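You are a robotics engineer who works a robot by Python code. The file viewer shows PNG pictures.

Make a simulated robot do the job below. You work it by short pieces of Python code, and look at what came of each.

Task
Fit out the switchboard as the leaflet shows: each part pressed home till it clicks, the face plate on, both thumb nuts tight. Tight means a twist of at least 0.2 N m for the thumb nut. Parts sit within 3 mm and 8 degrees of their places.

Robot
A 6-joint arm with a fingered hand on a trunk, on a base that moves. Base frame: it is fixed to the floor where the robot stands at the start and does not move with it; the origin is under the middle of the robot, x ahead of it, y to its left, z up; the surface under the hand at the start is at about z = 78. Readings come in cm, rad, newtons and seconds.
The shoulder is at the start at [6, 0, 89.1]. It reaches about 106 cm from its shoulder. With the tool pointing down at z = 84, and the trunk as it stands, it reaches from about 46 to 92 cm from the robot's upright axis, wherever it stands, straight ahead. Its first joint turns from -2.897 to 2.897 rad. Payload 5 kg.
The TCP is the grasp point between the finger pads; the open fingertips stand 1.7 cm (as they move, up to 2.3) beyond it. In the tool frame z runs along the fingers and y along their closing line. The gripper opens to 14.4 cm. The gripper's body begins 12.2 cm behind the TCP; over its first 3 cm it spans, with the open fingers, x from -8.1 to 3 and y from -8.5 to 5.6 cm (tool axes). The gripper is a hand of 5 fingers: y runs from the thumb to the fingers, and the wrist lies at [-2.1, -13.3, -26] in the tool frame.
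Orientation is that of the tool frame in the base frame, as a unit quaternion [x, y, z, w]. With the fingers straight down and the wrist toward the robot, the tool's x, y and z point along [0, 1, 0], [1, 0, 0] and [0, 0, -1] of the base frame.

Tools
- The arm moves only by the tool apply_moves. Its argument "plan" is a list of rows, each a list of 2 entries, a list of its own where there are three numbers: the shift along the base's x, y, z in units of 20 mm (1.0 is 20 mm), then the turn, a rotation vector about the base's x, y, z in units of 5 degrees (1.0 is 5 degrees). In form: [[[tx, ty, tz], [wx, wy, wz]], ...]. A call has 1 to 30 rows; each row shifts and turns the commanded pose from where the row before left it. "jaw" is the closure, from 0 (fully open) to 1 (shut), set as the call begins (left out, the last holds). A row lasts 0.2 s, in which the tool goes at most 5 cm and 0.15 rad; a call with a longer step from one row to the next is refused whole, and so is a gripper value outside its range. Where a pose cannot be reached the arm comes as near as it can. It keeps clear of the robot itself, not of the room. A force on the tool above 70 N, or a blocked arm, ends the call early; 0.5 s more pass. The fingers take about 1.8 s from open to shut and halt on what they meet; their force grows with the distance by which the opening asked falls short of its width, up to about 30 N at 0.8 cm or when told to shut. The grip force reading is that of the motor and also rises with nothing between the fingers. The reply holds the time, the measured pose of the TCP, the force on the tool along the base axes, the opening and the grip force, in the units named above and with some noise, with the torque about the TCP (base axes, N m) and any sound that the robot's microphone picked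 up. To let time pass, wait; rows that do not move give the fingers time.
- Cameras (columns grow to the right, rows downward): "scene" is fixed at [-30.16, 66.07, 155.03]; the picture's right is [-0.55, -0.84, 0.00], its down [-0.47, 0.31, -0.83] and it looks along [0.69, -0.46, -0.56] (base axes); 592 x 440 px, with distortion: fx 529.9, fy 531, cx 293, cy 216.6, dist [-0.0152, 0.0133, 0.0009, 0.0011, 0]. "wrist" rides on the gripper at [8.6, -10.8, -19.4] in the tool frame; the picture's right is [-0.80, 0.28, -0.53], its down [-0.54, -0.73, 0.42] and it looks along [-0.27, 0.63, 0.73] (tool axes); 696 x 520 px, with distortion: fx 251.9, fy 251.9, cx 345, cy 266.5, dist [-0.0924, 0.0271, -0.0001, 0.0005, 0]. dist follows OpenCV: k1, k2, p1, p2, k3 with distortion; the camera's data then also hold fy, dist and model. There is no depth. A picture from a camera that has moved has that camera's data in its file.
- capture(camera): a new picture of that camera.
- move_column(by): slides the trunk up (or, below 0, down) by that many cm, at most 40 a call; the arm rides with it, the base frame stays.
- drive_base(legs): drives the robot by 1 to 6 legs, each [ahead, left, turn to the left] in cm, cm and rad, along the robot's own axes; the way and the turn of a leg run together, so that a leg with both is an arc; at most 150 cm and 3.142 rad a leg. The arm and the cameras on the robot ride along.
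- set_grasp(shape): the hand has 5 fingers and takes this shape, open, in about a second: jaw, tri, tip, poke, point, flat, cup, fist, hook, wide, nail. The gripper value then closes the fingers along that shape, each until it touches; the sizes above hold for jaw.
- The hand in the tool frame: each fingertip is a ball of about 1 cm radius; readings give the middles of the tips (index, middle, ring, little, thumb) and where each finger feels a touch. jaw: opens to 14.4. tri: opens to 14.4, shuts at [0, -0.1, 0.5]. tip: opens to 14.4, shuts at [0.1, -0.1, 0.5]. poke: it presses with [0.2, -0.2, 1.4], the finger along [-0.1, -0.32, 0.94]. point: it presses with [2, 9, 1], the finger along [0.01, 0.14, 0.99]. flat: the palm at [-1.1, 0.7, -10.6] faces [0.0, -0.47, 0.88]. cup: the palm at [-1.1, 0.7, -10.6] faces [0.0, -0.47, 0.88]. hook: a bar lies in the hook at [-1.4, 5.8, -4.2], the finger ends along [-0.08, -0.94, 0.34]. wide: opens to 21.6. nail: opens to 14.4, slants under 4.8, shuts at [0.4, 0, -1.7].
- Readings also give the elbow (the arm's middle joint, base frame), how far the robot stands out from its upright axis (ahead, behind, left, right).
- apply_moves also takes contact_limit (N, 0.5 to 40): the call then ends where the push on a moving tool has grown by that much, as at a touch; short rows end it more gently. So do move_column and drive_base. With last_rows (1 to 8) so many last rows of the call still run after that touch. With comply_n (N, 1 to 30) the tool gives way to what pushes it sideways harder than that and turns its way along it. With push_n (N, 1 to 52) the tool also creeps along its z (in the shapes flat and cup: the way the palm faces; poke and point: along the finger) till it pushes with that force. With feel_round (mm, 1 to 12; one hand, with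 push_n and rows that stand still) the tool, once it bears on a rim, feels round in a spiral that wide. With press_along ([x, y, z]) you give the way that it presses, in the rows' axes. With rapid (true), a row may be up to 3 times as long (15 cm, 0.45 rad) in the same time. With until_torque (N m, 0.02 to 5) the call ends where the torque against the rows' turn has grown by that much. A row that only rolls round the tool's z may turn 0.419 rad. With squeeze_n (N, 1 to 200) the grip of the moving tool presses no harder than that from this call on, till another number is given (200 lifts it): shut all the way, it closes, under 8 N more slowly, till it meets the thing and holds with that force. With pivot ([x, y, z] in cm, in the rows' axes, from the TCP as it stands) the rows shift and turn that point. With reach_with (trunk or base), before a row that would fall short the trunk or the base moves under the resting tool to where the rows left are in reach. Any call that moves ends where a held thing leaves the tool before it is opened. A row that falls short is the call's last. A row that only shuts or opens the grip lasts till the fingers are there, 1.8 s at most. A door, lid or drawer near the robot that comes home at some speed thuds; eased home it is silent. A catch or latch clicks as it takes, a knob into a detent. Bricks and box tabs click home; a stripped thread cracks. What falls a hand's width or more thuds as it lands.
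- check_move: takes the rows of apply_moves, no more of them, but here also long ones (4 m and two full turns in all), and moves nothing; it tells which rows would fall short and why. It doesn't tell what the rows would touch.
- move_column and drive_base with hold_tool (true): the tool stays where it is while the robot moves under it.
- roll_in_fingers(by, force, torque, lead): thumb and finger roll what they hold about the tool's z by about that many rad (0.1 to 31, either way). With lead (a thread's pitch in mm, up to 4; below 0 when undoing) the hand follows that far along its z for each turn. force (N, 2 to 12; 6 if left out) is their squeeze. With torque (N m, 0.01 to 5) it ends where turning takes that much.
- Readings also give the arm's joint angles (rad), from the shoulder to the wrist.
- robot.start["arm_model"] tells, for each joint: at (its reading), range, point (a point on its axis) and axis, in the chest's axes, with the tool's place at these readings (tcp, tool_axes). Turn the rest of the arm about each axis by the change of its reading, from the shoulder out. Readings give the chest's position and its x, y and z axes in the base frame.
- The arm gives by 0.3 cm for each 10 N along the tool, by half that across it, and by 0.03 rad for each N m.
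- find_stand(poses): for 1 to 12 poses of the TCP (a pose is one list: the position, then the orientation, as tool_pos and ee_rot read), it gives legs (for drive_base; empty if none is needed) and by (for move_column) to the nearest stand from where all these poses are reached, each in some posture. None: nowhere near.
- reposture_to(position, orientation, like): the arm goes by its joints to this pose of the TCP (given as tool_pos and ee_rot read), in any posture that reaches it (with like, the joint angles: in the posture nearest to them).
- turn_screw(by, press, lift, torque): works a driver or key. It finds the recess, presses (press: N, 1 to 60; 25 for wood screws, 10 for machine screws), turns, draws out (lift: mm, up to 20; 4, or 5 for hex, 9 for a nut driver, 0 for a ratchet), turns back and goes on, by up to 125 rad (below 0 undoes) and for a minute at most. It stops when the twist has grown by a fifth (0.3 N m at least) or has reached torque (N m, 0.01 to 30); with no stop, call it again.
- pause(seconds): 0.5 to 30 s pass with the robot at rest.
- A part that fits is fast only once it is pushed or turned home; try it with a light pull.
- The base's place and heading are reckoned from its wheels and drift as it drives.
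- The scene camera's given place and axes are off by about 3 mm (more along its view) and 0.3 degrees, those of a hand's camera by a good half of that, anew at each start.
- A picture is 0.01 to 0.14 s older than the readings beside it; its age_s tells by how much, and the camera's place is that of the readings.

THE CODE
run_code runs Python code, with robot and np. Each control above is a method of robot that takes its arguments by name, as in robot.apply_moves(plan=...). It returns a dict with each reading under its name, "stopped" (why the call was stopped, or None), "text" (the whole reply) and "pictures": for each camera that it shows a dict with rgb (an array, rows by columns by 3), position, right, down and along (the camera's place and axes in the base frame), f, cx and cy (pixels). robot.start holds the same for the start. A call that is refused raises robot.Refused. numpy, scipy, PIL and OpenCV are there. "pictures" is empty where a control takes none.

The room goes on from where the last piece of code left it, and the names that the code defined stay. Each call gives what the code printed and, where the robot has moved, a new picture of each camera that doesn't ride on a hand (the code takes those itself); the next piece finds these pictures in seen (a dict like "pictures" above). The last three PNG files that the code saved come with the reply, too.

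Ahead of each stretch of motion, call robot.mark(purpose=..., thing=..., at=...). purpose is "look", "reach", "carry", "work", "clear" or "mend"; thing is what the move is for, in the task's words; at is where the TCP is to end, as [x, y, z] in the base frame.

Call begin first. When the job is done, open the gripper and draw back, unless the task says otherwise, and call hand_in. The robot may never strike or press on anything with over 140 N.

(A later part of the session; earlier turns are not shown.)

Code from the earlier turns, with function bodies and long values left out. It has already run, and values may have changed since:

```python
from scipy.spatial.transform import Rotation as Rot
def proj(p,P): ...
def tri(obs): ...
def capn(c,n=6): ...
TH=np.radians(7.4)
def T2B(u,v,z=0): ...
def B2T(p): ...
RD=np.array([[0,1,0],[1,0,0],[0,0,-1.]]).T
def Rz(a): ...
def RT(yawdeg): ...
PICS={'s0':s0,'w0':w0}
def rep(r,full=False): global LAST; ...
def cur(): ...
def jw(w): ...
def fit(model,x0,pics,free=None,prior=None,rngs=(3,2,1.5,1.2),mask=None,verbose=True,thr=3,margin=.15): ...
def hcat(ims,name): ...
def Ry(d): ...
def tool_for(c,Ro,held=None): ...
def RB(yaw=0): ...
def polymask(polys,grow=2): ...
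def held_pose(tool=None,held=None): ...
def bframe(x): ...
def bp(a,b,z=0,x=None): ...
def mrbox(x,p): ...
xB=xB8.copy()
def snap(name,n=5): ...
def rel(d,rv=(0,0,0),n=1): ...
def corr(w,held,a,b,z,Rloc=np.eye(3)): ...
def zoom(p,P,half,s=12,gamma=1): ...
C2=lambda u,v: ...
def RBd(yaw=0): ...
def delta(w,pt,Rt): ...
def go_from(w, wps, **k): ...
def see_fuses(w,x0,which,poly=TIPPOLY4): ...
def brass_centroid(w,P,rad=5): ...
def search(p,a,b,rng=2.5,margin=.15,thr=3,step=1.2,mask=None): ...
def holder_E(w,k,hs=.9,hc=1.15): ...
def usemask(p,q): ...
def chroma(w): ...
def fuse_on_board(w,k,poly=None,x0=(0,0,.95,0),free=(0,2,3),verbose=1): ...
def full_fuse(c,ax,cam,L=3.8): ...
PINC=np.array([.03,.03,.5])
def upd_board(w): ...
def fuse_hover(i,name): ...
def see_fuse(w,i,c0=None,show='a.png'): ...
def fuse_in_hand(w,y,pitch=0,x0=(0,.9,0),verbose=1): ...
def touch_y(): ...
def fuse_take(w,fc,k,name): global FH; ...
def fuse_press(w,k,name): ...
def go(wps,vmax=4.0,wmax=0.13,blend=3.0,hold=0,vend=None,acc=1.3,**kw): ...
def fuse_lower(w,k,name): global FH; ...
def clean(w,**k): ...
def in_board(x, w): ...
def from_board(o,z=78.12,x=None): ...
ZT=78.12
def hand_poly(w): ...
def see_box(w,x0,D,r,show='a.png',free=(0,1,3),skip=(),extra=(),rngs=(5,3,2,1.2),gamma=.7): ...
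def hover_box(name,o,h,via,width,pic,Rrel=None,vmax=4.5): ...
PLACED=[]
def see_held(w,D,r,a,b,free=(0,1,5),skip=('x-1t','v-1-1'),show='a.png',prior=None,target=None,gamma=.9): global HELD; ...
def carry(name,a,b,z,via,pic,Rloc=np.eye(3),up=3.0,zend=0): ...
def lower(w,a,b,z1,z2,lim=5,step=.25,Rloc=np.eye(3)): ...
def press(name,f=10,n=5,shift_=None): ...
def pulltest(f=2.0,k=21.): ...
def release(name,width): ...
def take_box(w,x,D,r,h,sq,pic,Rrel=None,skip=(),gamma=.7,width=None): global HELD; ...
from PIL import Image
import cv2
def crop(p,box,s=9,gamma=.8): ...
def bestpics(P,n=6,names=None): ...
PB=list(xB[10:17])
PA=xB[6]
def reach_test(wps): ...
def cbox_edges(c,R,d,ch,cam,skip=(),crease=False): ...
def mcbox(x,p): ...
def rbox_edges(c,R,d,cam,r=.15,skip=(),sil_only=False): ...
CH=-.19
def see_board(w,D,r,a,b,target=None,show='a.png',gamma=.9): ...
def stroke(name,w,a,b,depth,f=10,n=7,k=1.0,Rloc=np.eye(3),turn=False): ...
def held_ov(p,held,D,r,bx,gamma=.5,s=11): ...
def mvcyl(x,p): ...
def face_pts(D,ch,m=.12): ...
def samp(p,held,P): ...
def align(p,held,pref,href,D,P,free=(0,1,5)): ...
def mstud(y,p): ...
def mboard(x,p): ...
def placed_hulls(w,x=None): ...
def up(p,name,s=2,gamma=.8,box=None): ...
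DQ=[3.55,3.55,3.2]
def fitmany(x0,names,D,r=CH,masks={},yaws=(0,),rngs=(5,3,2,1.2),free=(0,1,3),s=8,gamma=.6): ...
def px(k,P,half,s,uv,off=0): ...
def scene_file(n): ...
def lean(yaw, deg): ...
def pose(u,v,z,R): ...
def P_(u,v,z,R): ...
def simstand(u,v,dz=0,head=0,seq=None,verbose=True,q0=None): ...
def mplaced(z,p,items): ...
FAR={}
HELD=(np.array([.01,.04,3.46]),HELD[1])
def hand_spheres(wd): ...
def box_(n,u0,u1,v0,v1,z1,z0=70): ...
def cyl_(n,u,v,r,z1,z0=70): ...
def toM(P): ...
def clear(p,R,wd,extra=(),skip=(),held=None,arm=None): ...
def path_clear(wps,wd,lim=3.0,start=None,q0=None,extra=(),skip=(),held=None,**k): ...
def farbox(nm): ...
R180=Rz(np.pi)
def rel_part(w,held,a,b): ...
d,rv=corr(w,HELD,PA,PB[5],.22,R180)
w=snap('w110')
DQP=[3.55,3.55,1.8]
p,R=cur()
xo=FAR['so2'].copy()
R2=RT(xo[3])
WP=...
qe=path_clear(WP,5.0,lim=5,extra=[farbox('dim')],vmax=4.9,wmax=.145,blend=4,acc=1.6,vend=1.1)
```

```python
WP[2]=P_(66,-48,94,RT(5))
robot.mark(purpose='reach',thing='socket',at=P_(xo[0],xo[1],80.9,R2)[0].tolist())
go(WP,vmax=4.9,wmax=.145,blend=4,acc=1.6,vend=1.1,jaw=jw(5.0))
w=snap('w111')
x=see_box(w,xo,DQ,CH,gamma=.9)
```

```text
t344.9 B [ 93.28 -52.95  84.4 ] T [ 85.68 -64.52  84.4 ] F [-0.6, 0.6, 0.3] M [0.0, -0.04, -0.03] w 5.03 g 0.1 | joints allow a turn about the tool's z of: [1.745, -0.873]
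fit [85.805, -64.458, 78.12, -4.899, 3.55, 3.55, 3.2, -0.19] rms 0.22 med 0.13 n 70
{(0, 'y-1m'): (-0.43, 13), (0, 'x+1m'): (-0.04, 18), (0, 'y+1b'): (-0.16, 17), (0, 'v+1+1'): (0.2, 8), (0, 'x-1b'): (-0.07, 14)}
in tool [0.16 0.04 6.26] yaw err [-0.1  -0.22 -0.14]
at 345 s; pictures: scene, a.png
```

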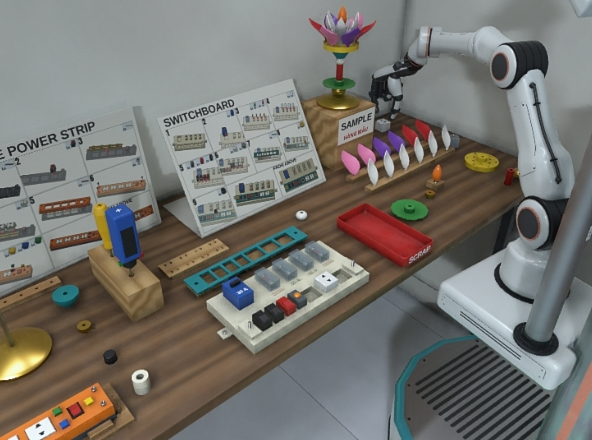

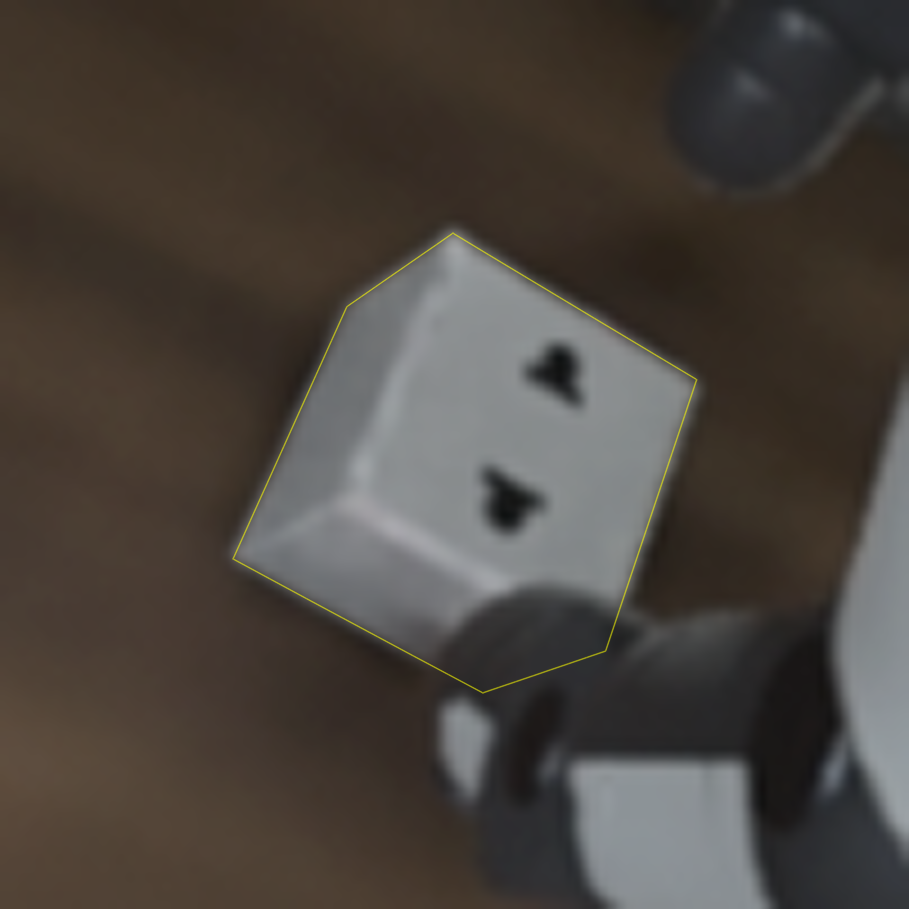

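```python
w,x=take_box(w,x,DQ,CH,2.76,15,'w112',width=4.5,gamma=.9)
p,R=cur()
pt,Rt=tool_for(bp(PA,PB[6],.9),bframe(xB)[1])
WP=[(p+T2B(-.5,0,9),R),P_(76,-63.5,94,R2),P_(67,-48,95,RT(-3)),P_(57,-12,92,RT(0)),(pt+[0,0,4.5],Rt),(pt,Rt)]
HS=[(0,0,1.7,2.4)]
qe=path_clear(WP,3.5,lim=5,extra=[farbox('dim')],held=HS,vmax=4.9,wmax=.145,blend=4,acc=1.5)
```

```text
t346.6 B [ 93.23 -52.9   81.43] T [ 85.64 -64.47  81.43] F [-0.1, -0.2, -0.2] M [0.05, -0.02, 0.05] w 4.31 g 0.1 | joints allow a turn about the tool's z of: [1.745, -0.873]
t347.9 B [ 93.22 -52.91  81.4 ] T [ 85.63 -64.48  81.4 ] F [-0.5, -0.1, -0.4] M [-0.01, -0.02, -0.02] w 3.16 g 15.2 | mean force: [0.09, 0.03, -0.04] ; touch: [[0.0, 1.72, 0.55], -, -, -, [-0.01, -1.97, 0.37]] ; joints allow a turn about the tool's z of: [1.745, -0.873]
fit [85.58, -64.574, 78.12, -4.882, 3.55, 3.55, 3.2, -0.19] rms 0.32 med 0.17 n 62
{(0, 'y-1m'): (-0.66, 9), (0, 'x+1m'): (0.17, 19), (0, 'y+1b'): (-0.03, 19), (0, 'v+1+1'): (0.47, 9), (0, 'x-1b'): (0.07, 6)}
in tool [-0.03  0.02  3.28] yaw err [-0.2  -0.16 -0.13]
HELD [-0.03  0.02  3.28] touch y -0.015
24 rows; min q2 -0.30 min|q6| 0.83 ik 0.0; {'board': (0.1, 40, 24), 'table': (0.6, 40, 1), 'covers': (2.2, 1, 24), 'tipsW': (2.8, 40, 13), 'backwall': (3.0, 4, 1), 'sample': (4.3, 1, 9), 'petalsW': (4.3, 40, 13), 'tipsR': (4.6, 8, 1)}
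at 348 s; pictures: scene, a.png
```

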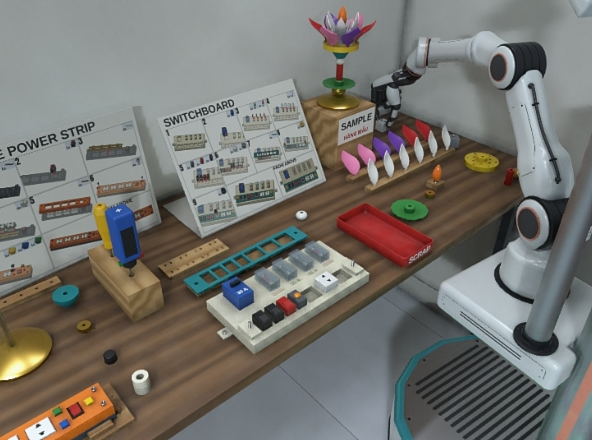

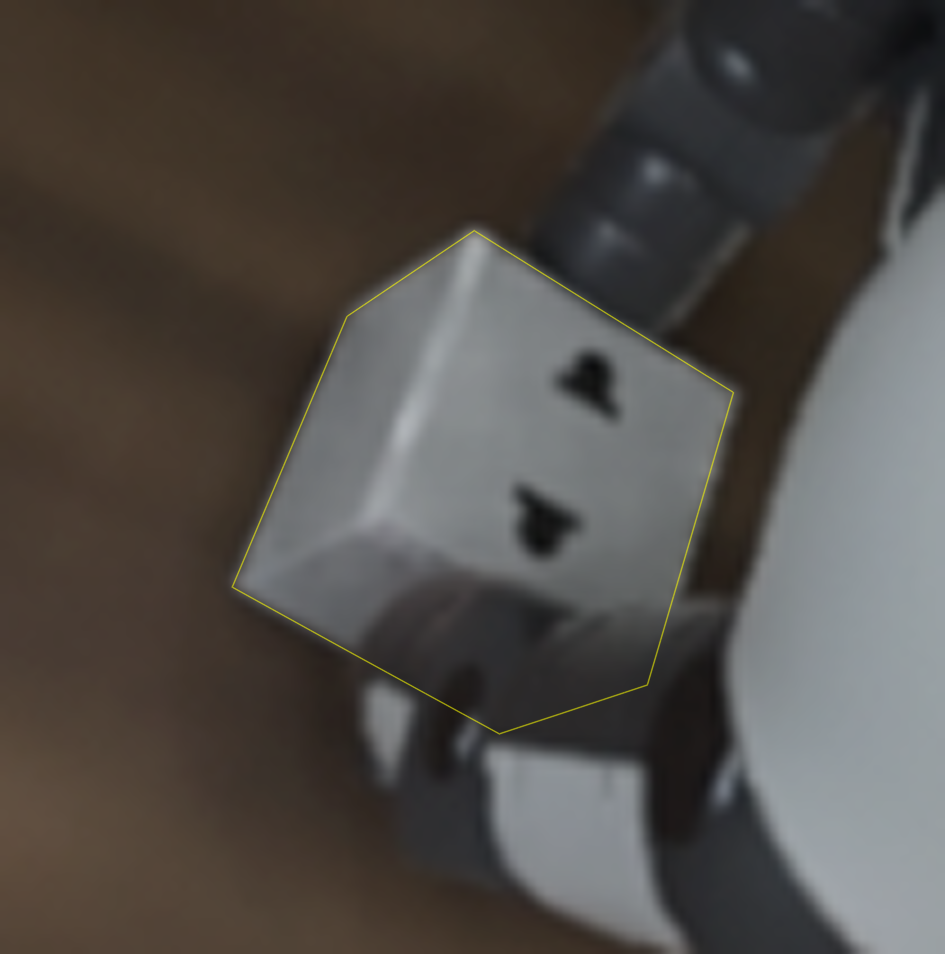

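```python
WP=[(p+T2B(-.5,0,9),R),P_(76,-63.5,94,R2),P_(67.5,-48,94.5,RT(-3)),P_(65,-26,93.5,RT(0)),P_(53,-5,90.5,RT(0)),(pt+[0,0,4.5],Rt),(pt,Rt)]
qe=path_clear(WP,3.5,lim=5,extra=[farbox('dim')],held=HS,vmax=4.9,wmax=.145,blend=4,acc=1.5)
robot.mark(purpose='carry',thing='socket',at=(pt-[0,0,2.3]).tolist())
go(WP,vmax=4.9,wmax=.145,blend=4,acc=1.5)
w=snap('w113'); H0=HELD
TP=np.array([[a,b,3.2] for a in np.arange(-1.2,1.45,.07) for b in np.arange(-.7,.71,.07)])
h=align(w,H0,PICS['w112'],H0,DQ,TP)
dd,rr=see_board(w,DQ,CH,PA,PB[6],target=(3.66,3.66,0),gamma=1.2)
c,Ro=held_pose(w['tool']); u,v=proj(w,c+[0,0,2]).ravel().astype(int); bq=(u-34,v-36,u+34,v+32)
hcat([crop(PICS['w112'],bq,11,.7),crop(w,bq,11,1.3)],'c.png')
```

```text
24 rows; min q2 -0.23 min|q6| 0.83 ik 0.0; {'board': (0.1, 40, 24), 'table': (0.6, 40, 1), 'covers': (2.2, 1, 24), 'backwall': (3.0, 4, 1), 'tipsW': (3.1, 40, 13), 'sample': (3.7, 1, 9), 'petalsW': (4.5, 40, 13), 'flower': (4.6, 34, 10), 'tipsR': (4.6, 8, 1)}
t354.0 B [38.33  8.55 84.56] T [39.11  3.54 84.56] F [0.1, 0.7, 0.2] M [0.02, -0.01, -0.02] w 3.15 g 15.2 | touch: [[0.02, 1.82, 0.46], -, -, -, [-0.07, -1.82, 0.43]] ; joints allow a turn about the tool's z of: [2.793, -0.873]
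align [0.02 0.06 3.28] [0.21 0.15 0.47] rms 3.98
board seen [43.598, 13.956, 80.336, -0.122]
part-target [-0.01  0.01  0.96] rot [-0.31  0.28 -0.03]
touch y 0.11
at 354 s; pictures: scene, a.png, c.png
```

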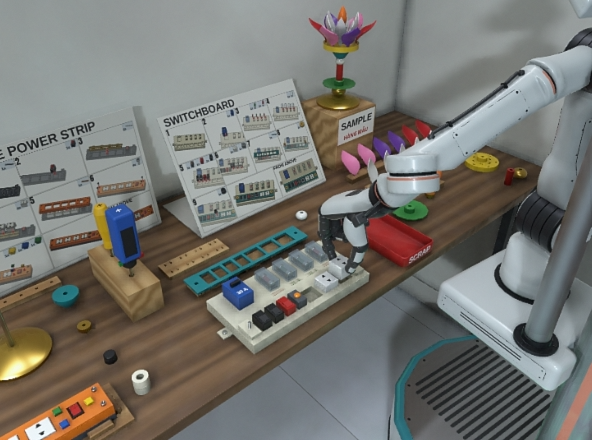

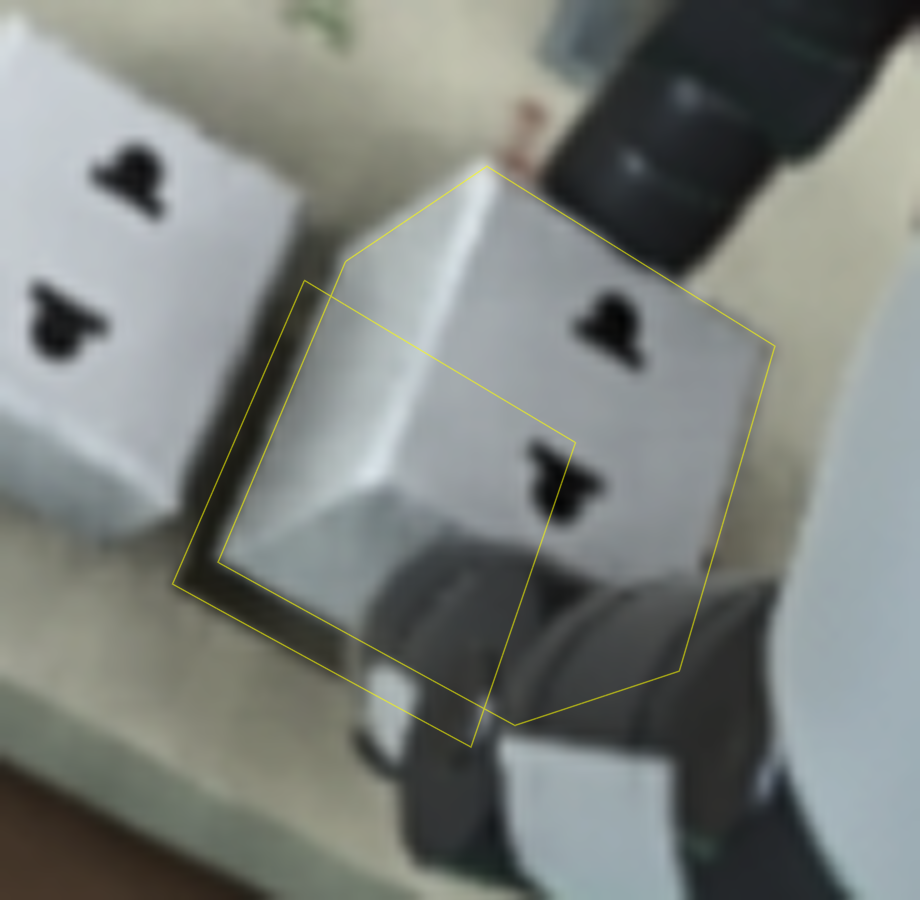

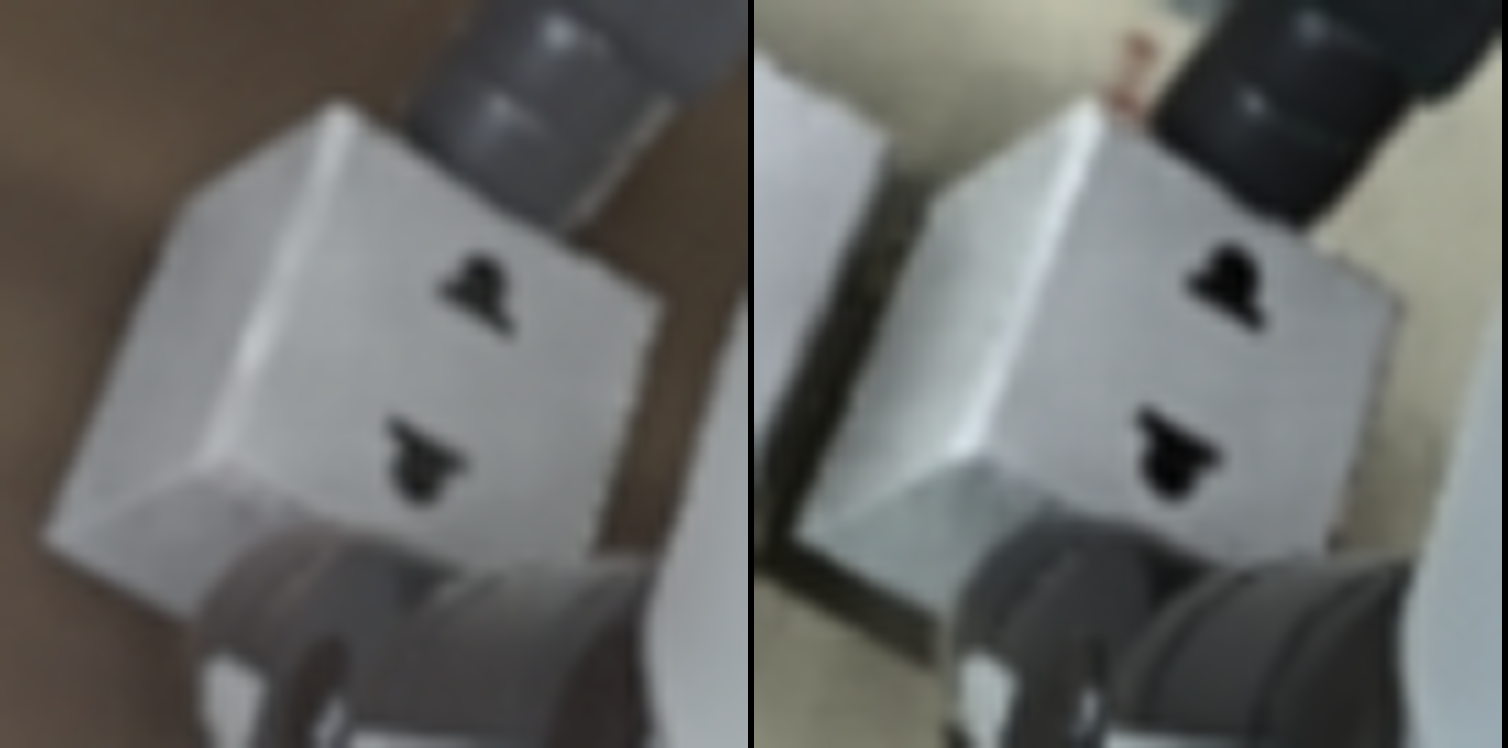

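```python
HELD=h
d,rv=corr(w,HELD,PA,PB[6]-.02,.22); print(d,rv)
rep(robot.apply_moves(plan=rel(d*[1,1,.5],rv*.7,1)+rel(d*[0,0,.5],n=1),contact_limit=4))
w=snap('w114')
dd,rr=see_board(w,DQ,CH,PA,PB[6],target=(3.66,3.66,0),gamma=1.0,show='b.png')
if np.abs(dd[:2]).max()<.13:
    stroke('socket',w,PA-.01,PB[6]-.025,1.65)
    w=snap('w115')
    dd,rr=see_board(w,DQ,CH,PA,PB[6],target=(3.66,3.66,0),gamma=1.0)
```

```text
[-0.04 -0.1  -0.74] [ 0.34 -0.24 -0.31]
t354.7 B [38.45  8.57 83.91] T [39.23  3.55 83.91] F [-0.6, -0.4, 0.4] M [-0.02, 0.01, 0.0] w 3.13 g 14.6 | touch: [[-0.01, 1.78, 0.49], -, -, -, [0.1, -1.8, 0.43]] ; joints allow a turn about the tool's z of: [2.793, -0.873]
board seen [43.601, 13.931, 80.468, -0.182]
part-target [0.07 0.06 0.25] rot [ 0.09 -0.02  0.31]
touch y 0.1
t356.6 B [38.3   8.41 82.24] T [39.06  3.41 82.24] F [-1.2, -0.8, 11.0] M [-0.03, 0.04, 0.0] w 3.22 g 15.3 | mean force: [-0.52, -0.01, 4.2] ; touch: [[0.07, 1.83, 0.51], -, -, -, [0.09, -1.85, 0.41]] ; joints allow a turn about the tool's z of: [2.793, -0.698] ; heard: snap
board seen [43.626, 13.958, 80.381, -0.176]
part-target [-0.    0.01 -1.39] rot [ 0.2  -0.12  0.36]
touch y 0.1
at 357 s; pictures: scene, b.png, a.png
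```

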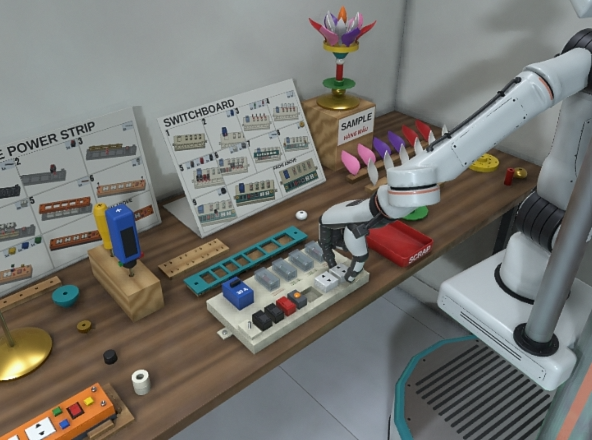

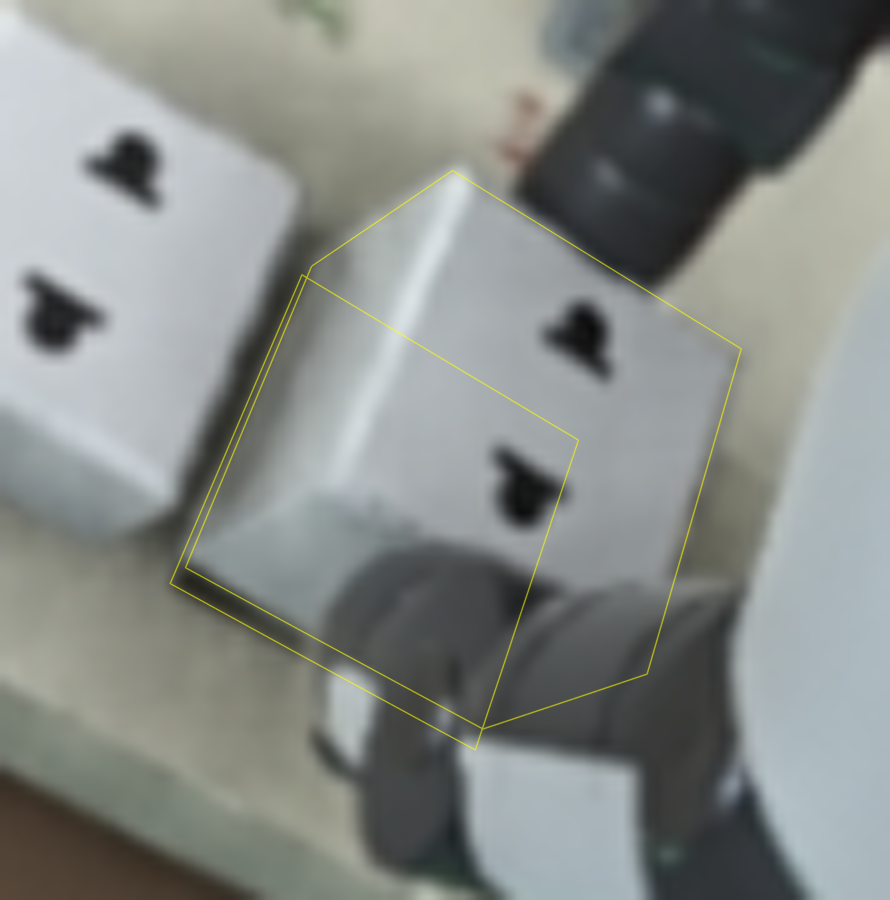

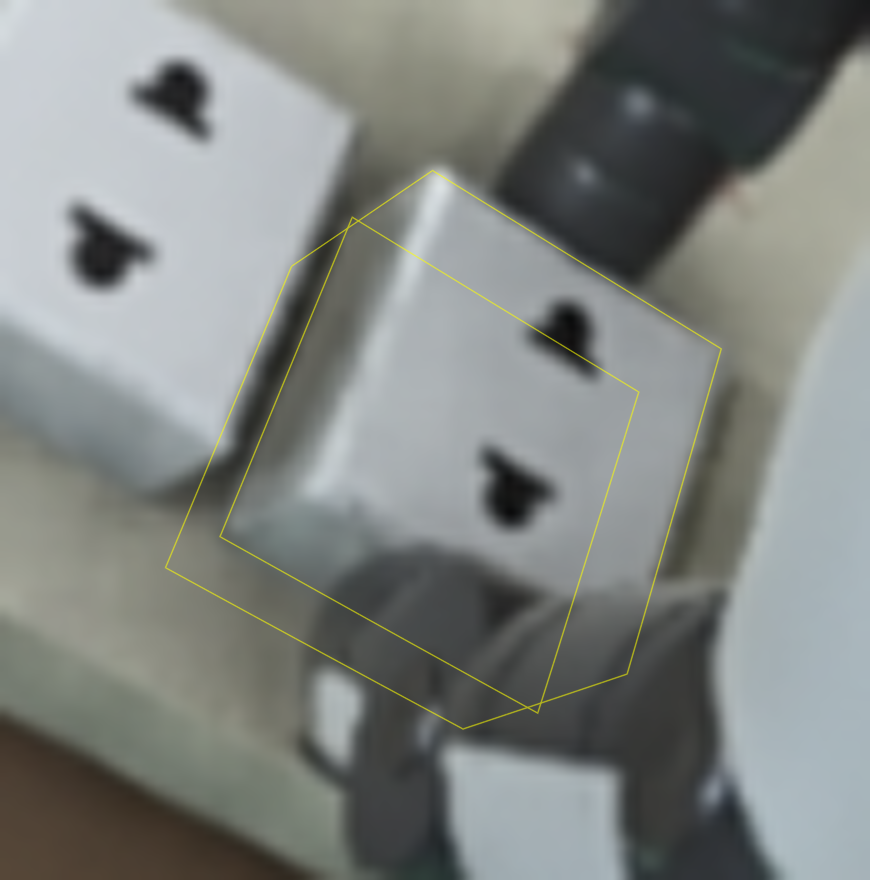

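```python
PLACED.append((PA,PB[6],DQP))
# white petal's edge: rays from w98 cut with its outline in w91 (frames joined through the dimmer)
q91=clean(PICS['w91']); q91['mask']=polymask([np.array([(0,158),(30,170),(52,200),(55,230),(0,230.)])],1)
xd91=fit(mrbox,np.r_[62.8,-71.3,ZT,-41,DQ,CH],[q91],free=(0,1,3),mask=usemask,rngs=(5,3,2,1.2),verbose=1)
sh=T2B(*(xd91[:2]-FAR['dim'][:2]),0)
def outline(p,seed):
    g=p['rgb'].astype(int); m=((g.min(2)>135)&(g.max(2)-g.min(2)<30)).astype(np.uint8); n,l=cv2.connectedComponents(m); return (l==l[seed[1],seed[0]]).astype(np.uint8)
m98=outline(PICS['w98'],(168,383)); m91=outline(PICS['w91'],(20,195)); m2=outline(PICS['w2'],(321,356))
print(m98.sum(),m91.sum(),m2.sum())
G=np.stack(np.meshgrid(np.arange(58,66,.15),np.arange(-71,-63,.15),np.arange(79,88,.15),indexing='ij'),-1).reshape(-1,3); GB=G@Rz(TH).T
def inside(p,m,P,dil,outok=False):
    uv=np.round(proj(p,P)).astype(int); mm=cv2.dilate(m,np.ones((2*dil+1,2*dil+1),np.uint8)); ok=(uv[:,0]>=0)&(uv[:,0]<696)&(uv[:,1]>=0)&(uv[:,1]<520)
    r=np.full(len(P),outok); r[ok]=mm[uv[ok,1],uv[ok,0]]>0; return r
keep=inside(PICS['w98'],m98,GB,1)&inside(PICS['w91'],m91,GB+sh,2,True)&inside(PICS['w2'],m2,GB+T2B(0,.6,0),2)
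PET=G[keep]
for z in np.arange(80,88,1.):
    s=PET[np.abs(PET[:,2]-z)<.2]
    if len(s): i=s[:,1].argmin(); print(z,'u',s[:,0].min().round(1),s[:,0].max().round(1),'v',s[:,1].min().round(1),s[:,1].max().round(1),'edge',s[i,:2].round(1))
xd=FAR['dim']; PETB=PET@Rz(TH).T
for yaw,ln in((xd[3]-90,0),(xd[3]-90,6),(xd[3]-90,12),(xd[3],0),(xd[3],-10)):
    out=[]
    for z in(80.9,83,85.5):
        pp,RR=P_(xd[0],xd[1],z,lean(yaw,ln)); S=hand_spheres(4.7); C=pp+S[:,:3]@RR.T
        dd_=np.linalg.norm(C[:,None]-PETB[None],axis=2).min(1)-S[:,3]; cl=clear(pp,RR,4.7)
        out.append((round(dd_.min(),1),int(dd_.argmin()),round(cl['rightwall'][0],1),round(cl['petalsR'][0],1)))
    print(round(yaw),ln,out)
```

```text
fit [62.913, -71.405, 78.12, -41.282, 3.55, 3.55, 3.2, -0.19] rms 0.27 med 0.20 n 97
2937 2189 310
80.0 u 60.5 64.6 v -69.2 -65.4 edge [ 62.2 -69.2]
81.0 u 60.5 64.4 v -68.9 -64.8 edge [ 62.2 -68.9]
82.0 u 60.4 64.3 v -68.6 -64.5 edge [ 62.3 -68.6]
83.0 u 60.4 64.0 v -68.1 -64.4 edge [ 61.9 -68.1]
84.0 u 60.4 63.8 v -67.8 -64.2 edge [ 61.9 -67.8]
85.0 u 60.4 63.7 v -67.4 -64.1 edge [ 61.6 -67.4]
86.0 u 60.4 63.4 v -67.1 -63.9 edge [ 61.9 -67.1]
87.0 u 60.4 63.2 v -66.8 -63.8 edge [ 61.9 -66.8]
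-132 0 [(0.1, 5, 3.3, 0.8), (0.9, 5, 3.3, 1.0), (1.8, 5, 3.3, 2.0)]
-132 6 [(0.1, 5, 2.7, 0.5), (0.9, 5, 2.7, 0.9), (1.8, 5, 2.7, 1.9)]
-132 12 [(0.1, 5, 2.0, 0.1), (0.8, 5, 2.0, 0.7), (1.7, 5, 2.0, 1.8)]
-42 0 [(0.6, 5, 0.5, 5.1), (1.1, 5, 0.5, 5.1), (1.7, 5, 0.5, 5.1)]
-42 -10 [(0.6, 5, -1.3, 5.1), (1.0, 5, -1.3, 5.1), (1.7, 5, -1.3, 5.1)]
at 357 s; pictures: none, as the robot has not moved
```

```python
release('socket',4.4)
p,R=cur(); RDM=lean(xd[3]-90,3)
WP=[(p+[0,0,5.5],R),P_(56,-12,92,RT(-35)),P_(61,-48,94.5,RT(-95)),P_(62.7,-71.3,91.5,RDM),P_(xd[0],xd[1],84.8,RDM)]
qe=path_clear(WP,4.8,lim=5,vmax=4.9,wmax=.145,blend=3.5,acc=1.6,vend=1.0)
robot.mark(purpose='reach',thing='dimmer',at=P_(xd[0],xd[1],80.9,RDM)[0].tolist())
go(WP,vmax=4.9,wmax=.145,blend=3.5,acc=1.6,vend=1.0,jaw=jw(4.8))
w=snap('w116'); up(w,'b.png')
x0=xd.copy(); x0[3]-=90
x=see_box(w,x0,DQ,CH,gamma=.7)
```

```text
t357.7 B [38.21  8.32 82.31] T [38.96  3.33 82.31] F [0.1, 0.0, 0.5] M [-0.01, -0.02, 0.01] w 4.28 g 0.1 | mean force: [-0.05, 0.0, 0.87] ; joints allow a turn about the tool's z of: [2.793, -0.873]
23 rows; min q2 -0.12 min|q6| 1.24 ik 0.0; {'petalsW': (0.2, 5, 22), 'tipsW': (0.9, 6, 22), 'covers': (1.3, 1, 1), 'petalsR': (1.5, 6, 23), 'board': (1.5, 5, 1), 'flower': (2.3, 38, 16), 'rightwall': (3.0, 4, 23), 'table': (3.8, 5, 1)}
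t363.5 B [ 71.66 -63.43  85.39] T [ 62.89 -72.13  85.39] F [-0.5, 0.4, -0.5] M [-0.01, -0.01, -0.01] w 4.91 g 0.0 | joints allow a turn about the tool's z of: [0.698, -3.665]
fit [63.075, -72.204, 78.12, -132.386, 3.55, 3.55, 3.2, -0.19] rms 0.41 med 0.25 n 66
{(0, 'y-1m'): (-0.31, 14), (0, 'x+1m'): (0.0, 17), (0, 'y+1b'): (-0.15, 17), (0, 'v+1+1'): (0.9, 5), (0, 'x-1b'): (-0.11, 13)}
in tool [0.65 0.17 7.09] yaw err [1.76 2.36 0.61]
at 364 s; pictures: scene, b.png, a.png
```

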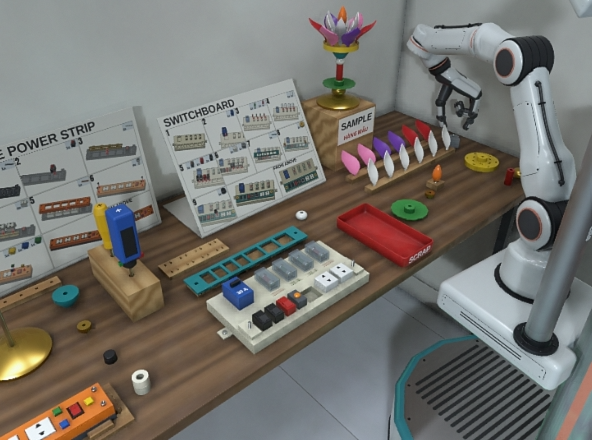

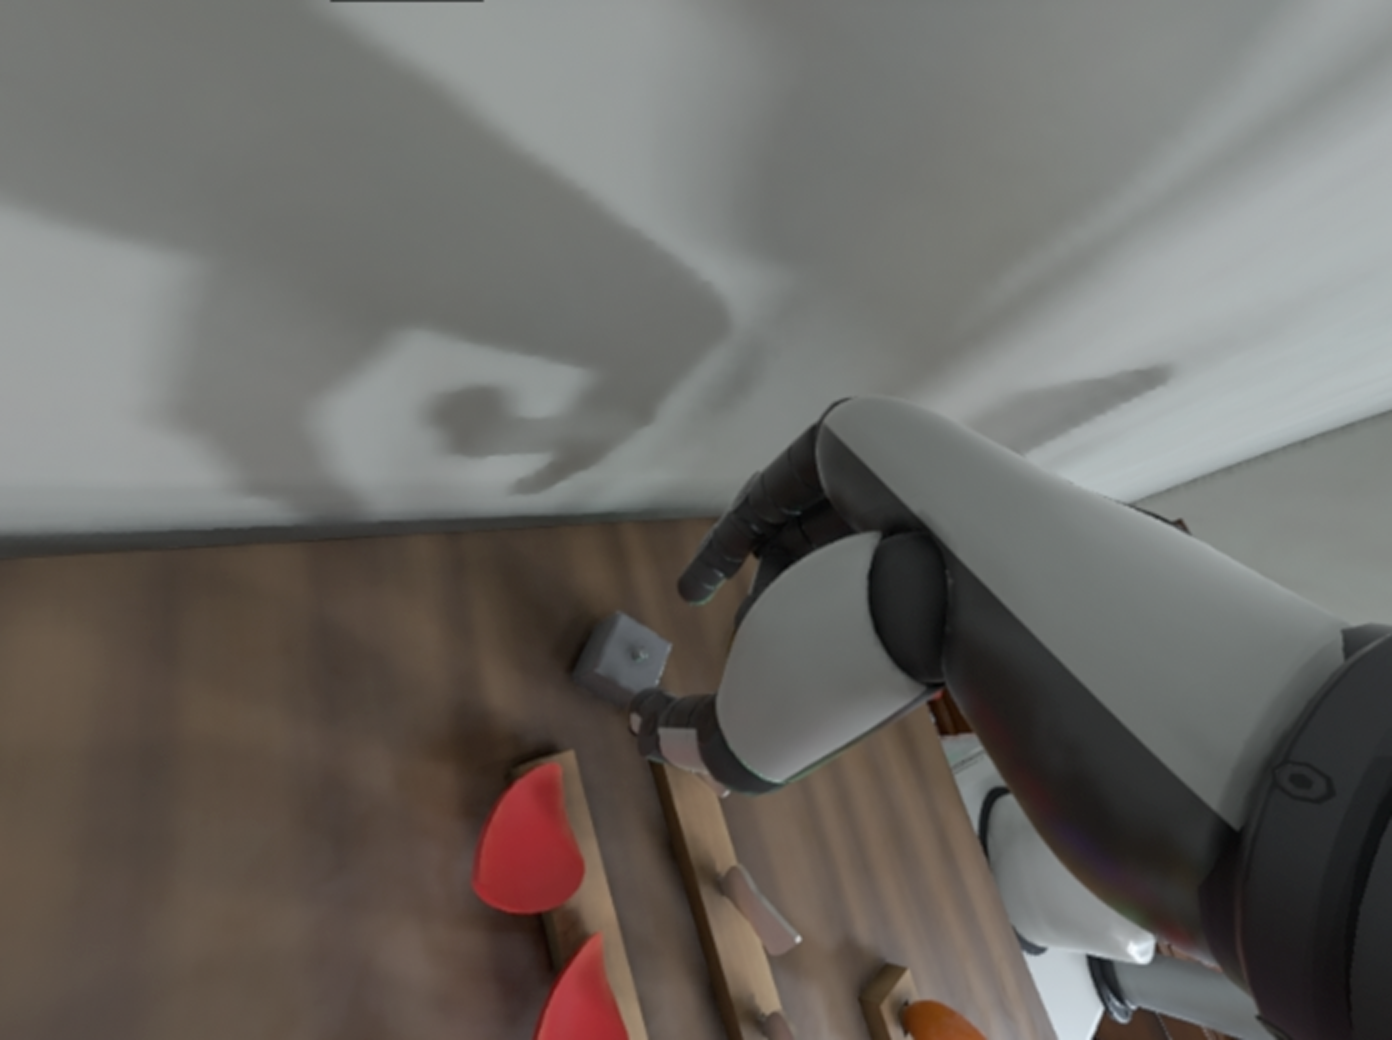

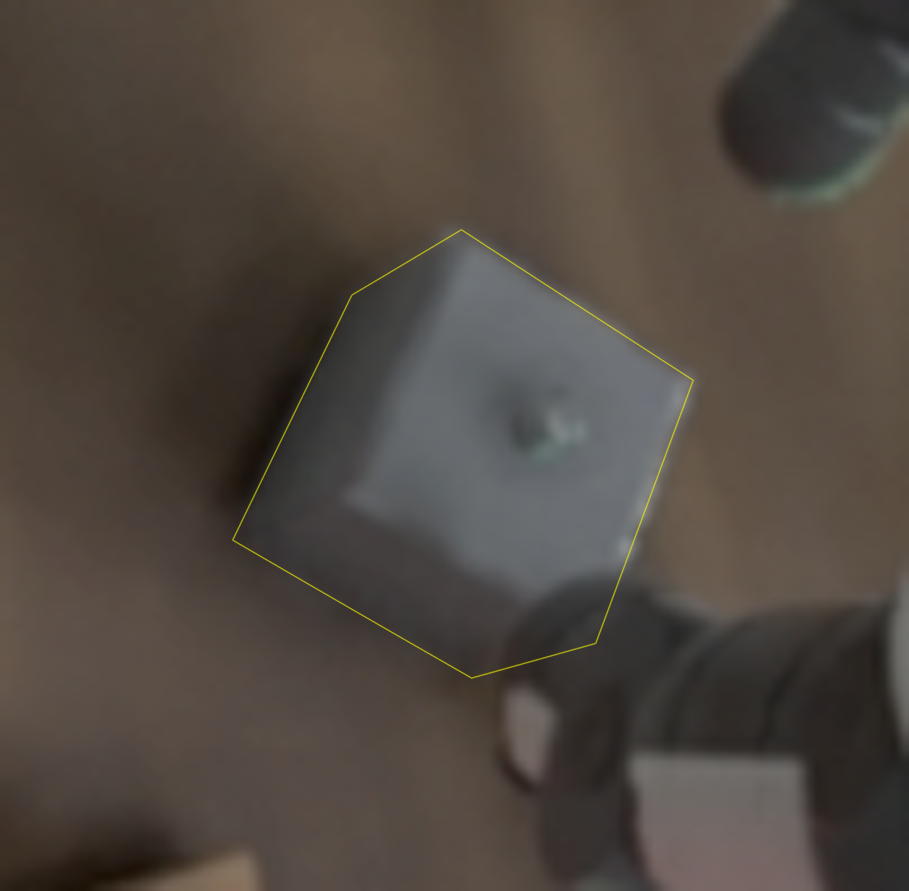

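```python
S=capn('scene',8)
Pw=T2B(63,-67,83)
hcat([zoom(PICS['s1'],Pw,(26,26),14,.8)[0],zoom(S,Pw,(26,26),14,.8)[0]],'a.png')
# second white petal, seen edge-on now and face-on in w98: gives the petal's shape
X,e=tri([(PICS['w98'],np.array([207,535])/2),(w,np.array([799,939])/2)]); print('tip2',B2T(X),e)
X1,e=tri([(PICS['w98'],np.array([415,738])/2),(w,np.array([727,794])/2)]); print('tip1',B2T(X1),e)
Rrel=RD@Ry(-3); Rt=RB(x[3])@Rrel; pt=T2B(x[0],x[1],ZT+2.78)-Rt@PINC
print('tip in tool at grasp',Rt.T@(X1-pt),'now',w['tool'][1].T@(X1-w['tool'][0]))
Image.fromarray(crop(w,(300,330,420,500),7,.7)).save('c.png')
```

```text
tip2 [ 63.2  -59.43  87.12] [[-0.1, -0.4], [-0.0, -0.3]]
tip1 [ 63.6  -65.89  86.56] [[-3.0, -11.7], [1.7, -8.3]]
tip in tool at grasp [-4.13 -4.98 -4.95] now [-3.59 -4.9  -1.14]
at 364 s; pictures: a.png, c.png
```

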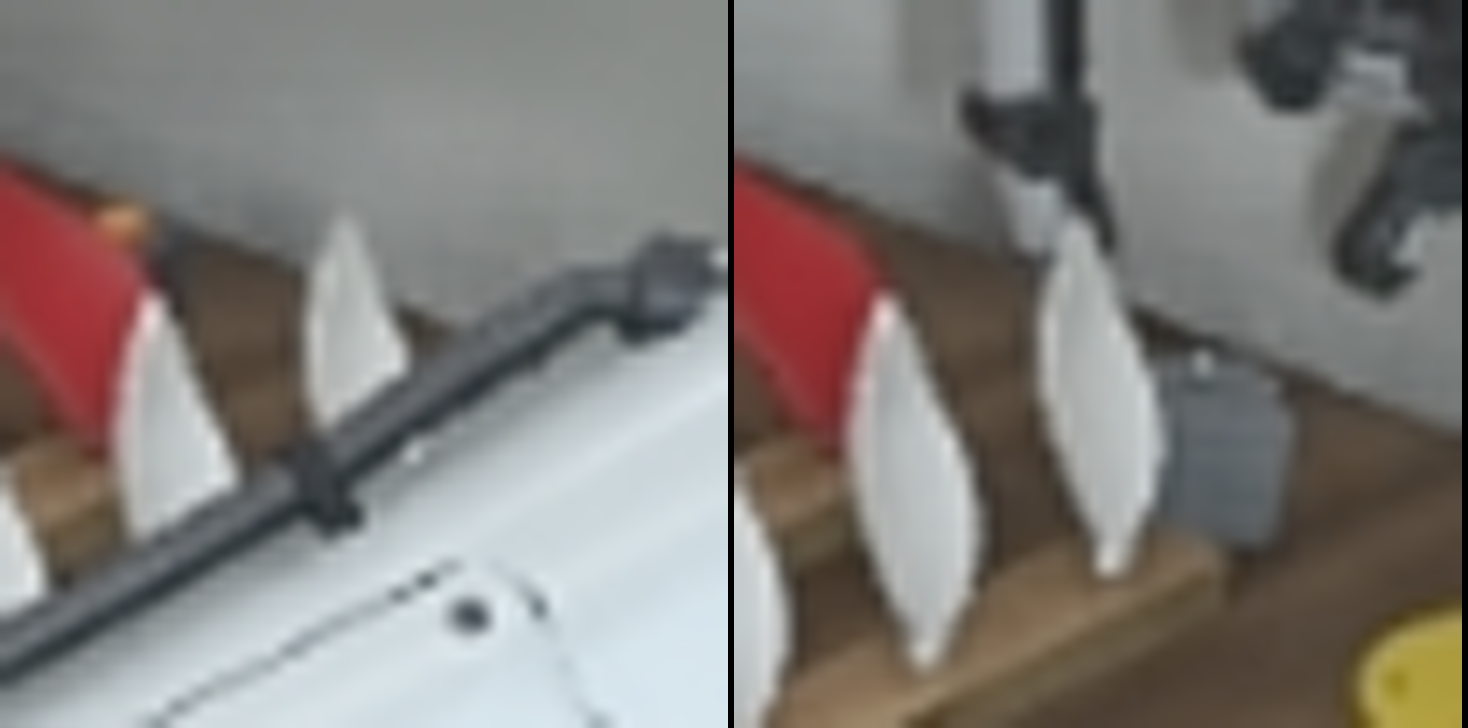

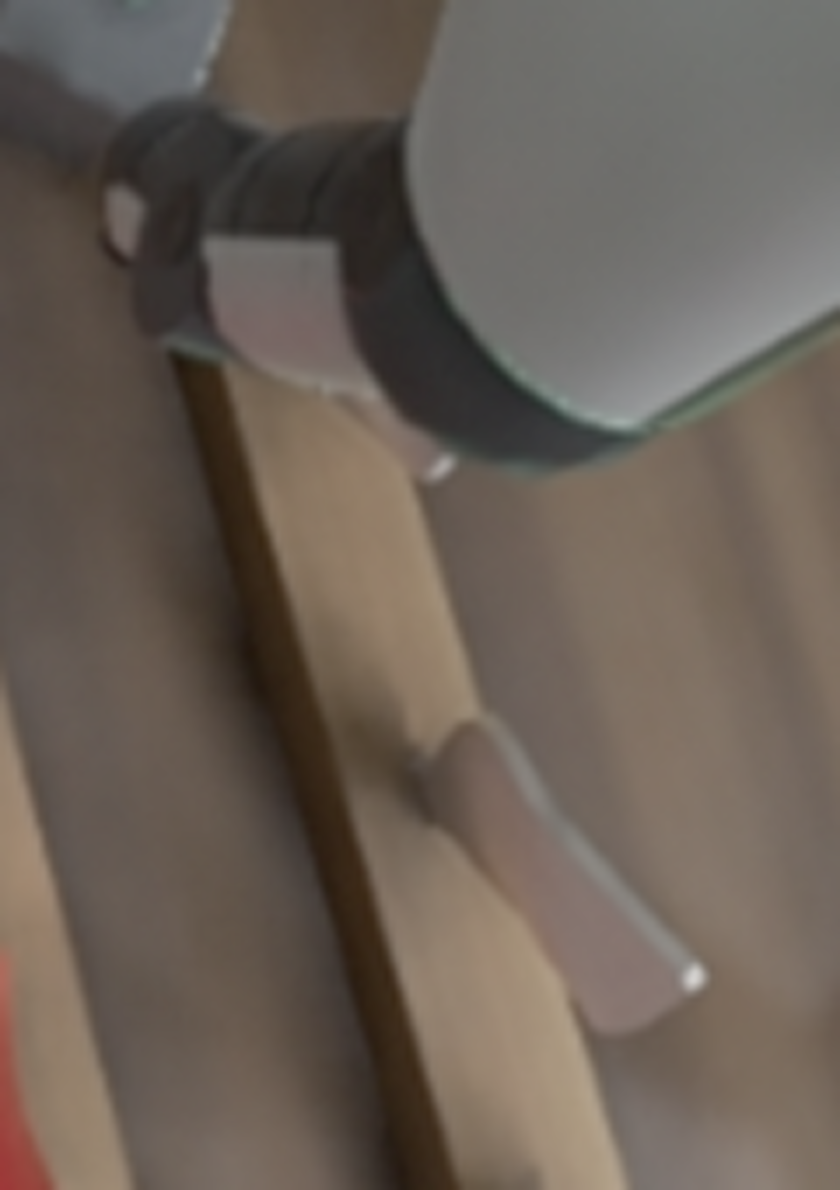

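```python
x[3]=-132.0
w,x=take_box(w,x,DQ,CH,2.8,15,'w117',Rrel=Rrel,width=4.4,gamma=.7)
p,R=cur()
pt,Rt=tool_for(bp(PA,PB[4],.9),bframe(xB)[1])
WP=[(p+T2B(0,-.3,11),R),P_(60,-48,95,RT(-95)),P_(56,-12,92.5,RT(-38)),(pt+[0,0,5],Rt),(pt,Rt)]
qe=path_clear(WP,3.5,lim=5,held=HS,vmax=4.9,wmax=.145,blend=3,acc=1.4)
```

```text
t365.5 B [ 71.74 -63.46  81.46] T [ 62.97 -72.17  81.46] F [-0.5, -0.3, 0.1] M [0.0, 0.01, -0.02] w 4.27 g 0.0 | joints allow a turn about the tool's z of: [0.873, -1.571]
t366.8 B [ 71.74 -63.46  81.49] T [ 62.97 -72.17  81.49] F [-0.4, -0.2, 0.2] M [-0.03, -0.02, 0.01] w 3.09 g 15.4 | mean force: [0.41, 0.02, 0.07] ; touch: [[0.04, 1.91, 0.62], -, -, -, [-0.01, -1.85, 0.34]] ; joints allow a turn about the tool's z of: [0.873, -1.571]
fit [62.955, -72.087, 78.12, -133.196, 3.55, 3.55, 3.2, -0.19] rms 0.51 med 0.38 n 63
{(0, 'y-1m'): (-0.59, 9), (0, 'x+1m'): (0.2, 19), (0, 'y+1b'): (-0.13, 18), (0, 'v+1+1'): (0.91, 9), (0, 'x-1b'): (0.2, 8)}
in tool [0.14 0.1  3.33] yaw err [1.84 2.59 0.99]
HELD [0.14 0.1  3.33] touch y 0.1399999999999999
25 rows; min q2 -0.12 min|q6| 1.37 ik 0.0; {'board': (0.1, 40, 25), 'petalsW': (0.5, 6, 1), 'table': (0.6, 40, 1), 'tipsW': (1.2, 6, 1), 'petalsR': (1.2, 6, 1), 'covers': (2.2, 1, 25), 'rightwall': (2.7, 4, 3), 'flower': (2.8, 38, 8)}
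at 367 s; pictures: scene, a.png
```

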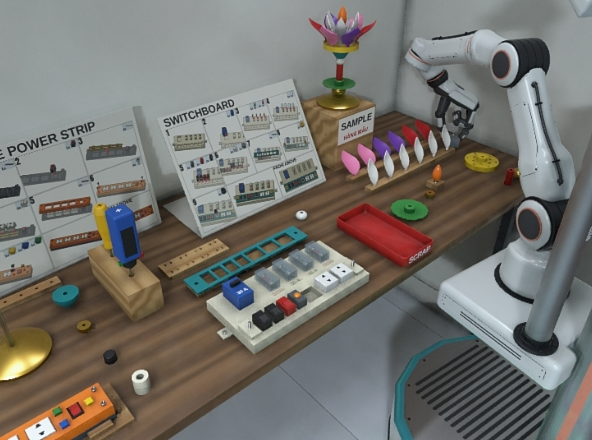

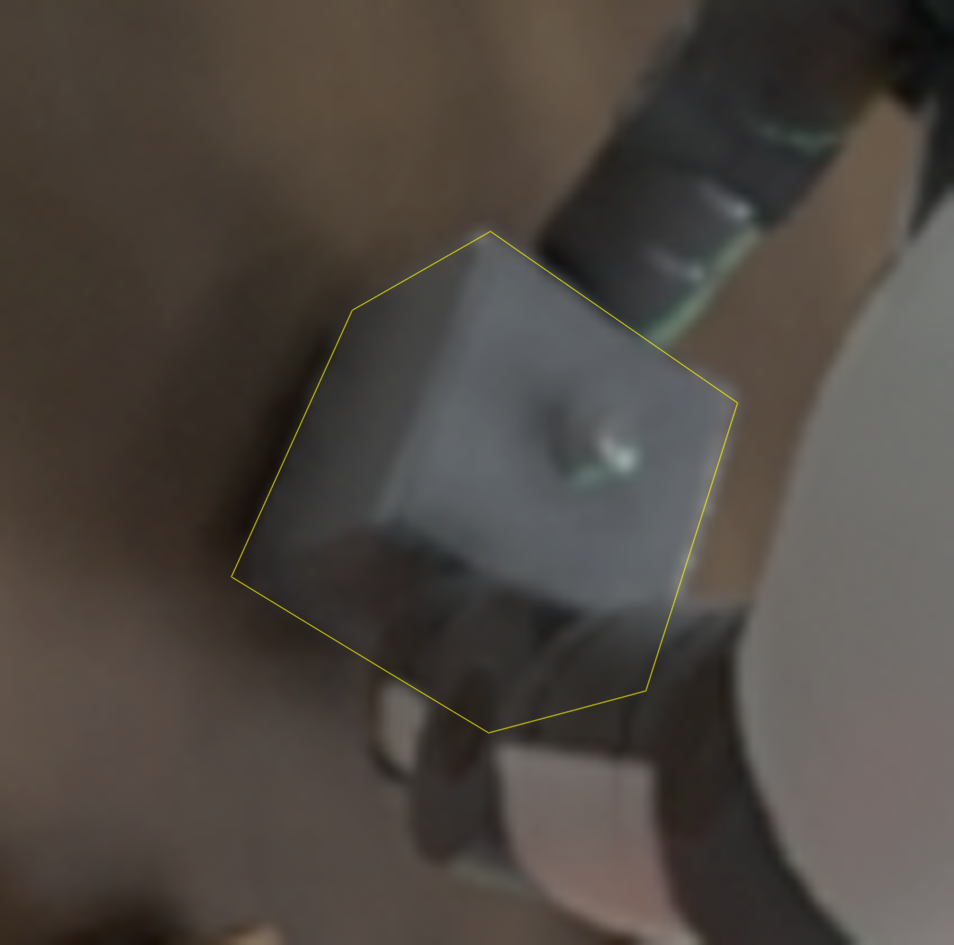

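```python
WP=[(p+T2B(0,-.45,2.5),R),(p+T2B(-.2,-.45,11),R),P_(58.5,-48,95,RT(-95)),P_(55,-12,92.5,RT(-38)),(pt+[0,0,5],Rt),(pt,Rt)]
qe=path_clear(WP,3.5,lim=5,held=HS,vmax=4.9,wmax=.145,blend=3,acc=1.2)
robot.mark(purpose='carry',thing='dimmer',at=(pt-[0,0,2.3]).tolist())
go(WP,vmax=4.9,wmax=.145,blend=3,acc=1.2)
w=snap('w118'); H0=HELD
see_held(w,DQ,CH,PA,PB[4],skip=(),target=(3.66,3.66,0),gamma=.8,prior={5:(0,1.5)})
for H in(H0,HELD): print(H[0],np.degrees(Rot.from_matrix(RD@H[1]).as_rotvec()))
hcat([crop(PICS['w117'],bq,10,.5),crop(w,bq,10,.8),crop(PICS['w114'],bq,10,1.3)],'c.png')
```

```text
25 rows; min q2 -0.15 min|q6| 1.37 ik 0.0; {'board': (0.1, 40, 25), 'table': (0.4, 40, 1), 'petalsW': (0.6, 6, 1), 'petalsR': (1.3, 6, 1), 'tipsW': (1.4, 6, 1), 'covers': (2.2, 1, 25), 'rightwall': (2.5, 4, 3), 'flower': (4.0, 38, 8)}
t372.9 B [37.17 17.01 84.66] T [39.05 12.08 84.66] F [-0.6, 0.1, -0.1] M [-0.02, 0.01, 0.05] w 3.09 g 15.2 | touch: [[0.06, 1.9, 0.58], -, -, -, [-0.03, -1.75, 0.41]] ; joints allow a turn about the tool's z of: [1.571, -3.142]
board seen [43.665, 13.845, 80.315, -0.193]
fit [0.005, 0.098, 0.0, 0.0, 0.0, 1.343] rms 0.23 med 0.14 n 65
{(0, 'y-1m'): (-0.3, 9), (0, 'x+1m'): (-0.04, 19), (0, 'y+1b'): (-0.06, 19), (0, 'v+1+1'): (0.06, 10), (0, 'x-1b'): (-0.01, 8)}
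part-target [ 0.07 -0.14  1.02] rot [0.07 0.01 1.59]
touch y 0.18 cam y 0.11
[0.14 0.1  3.33] [ 3.18  0.02 -0.99]
[0.23 0.11 3.32] [ 3.18 -0.02  0.36]
at 373 s; pictures: scene, a.png
```

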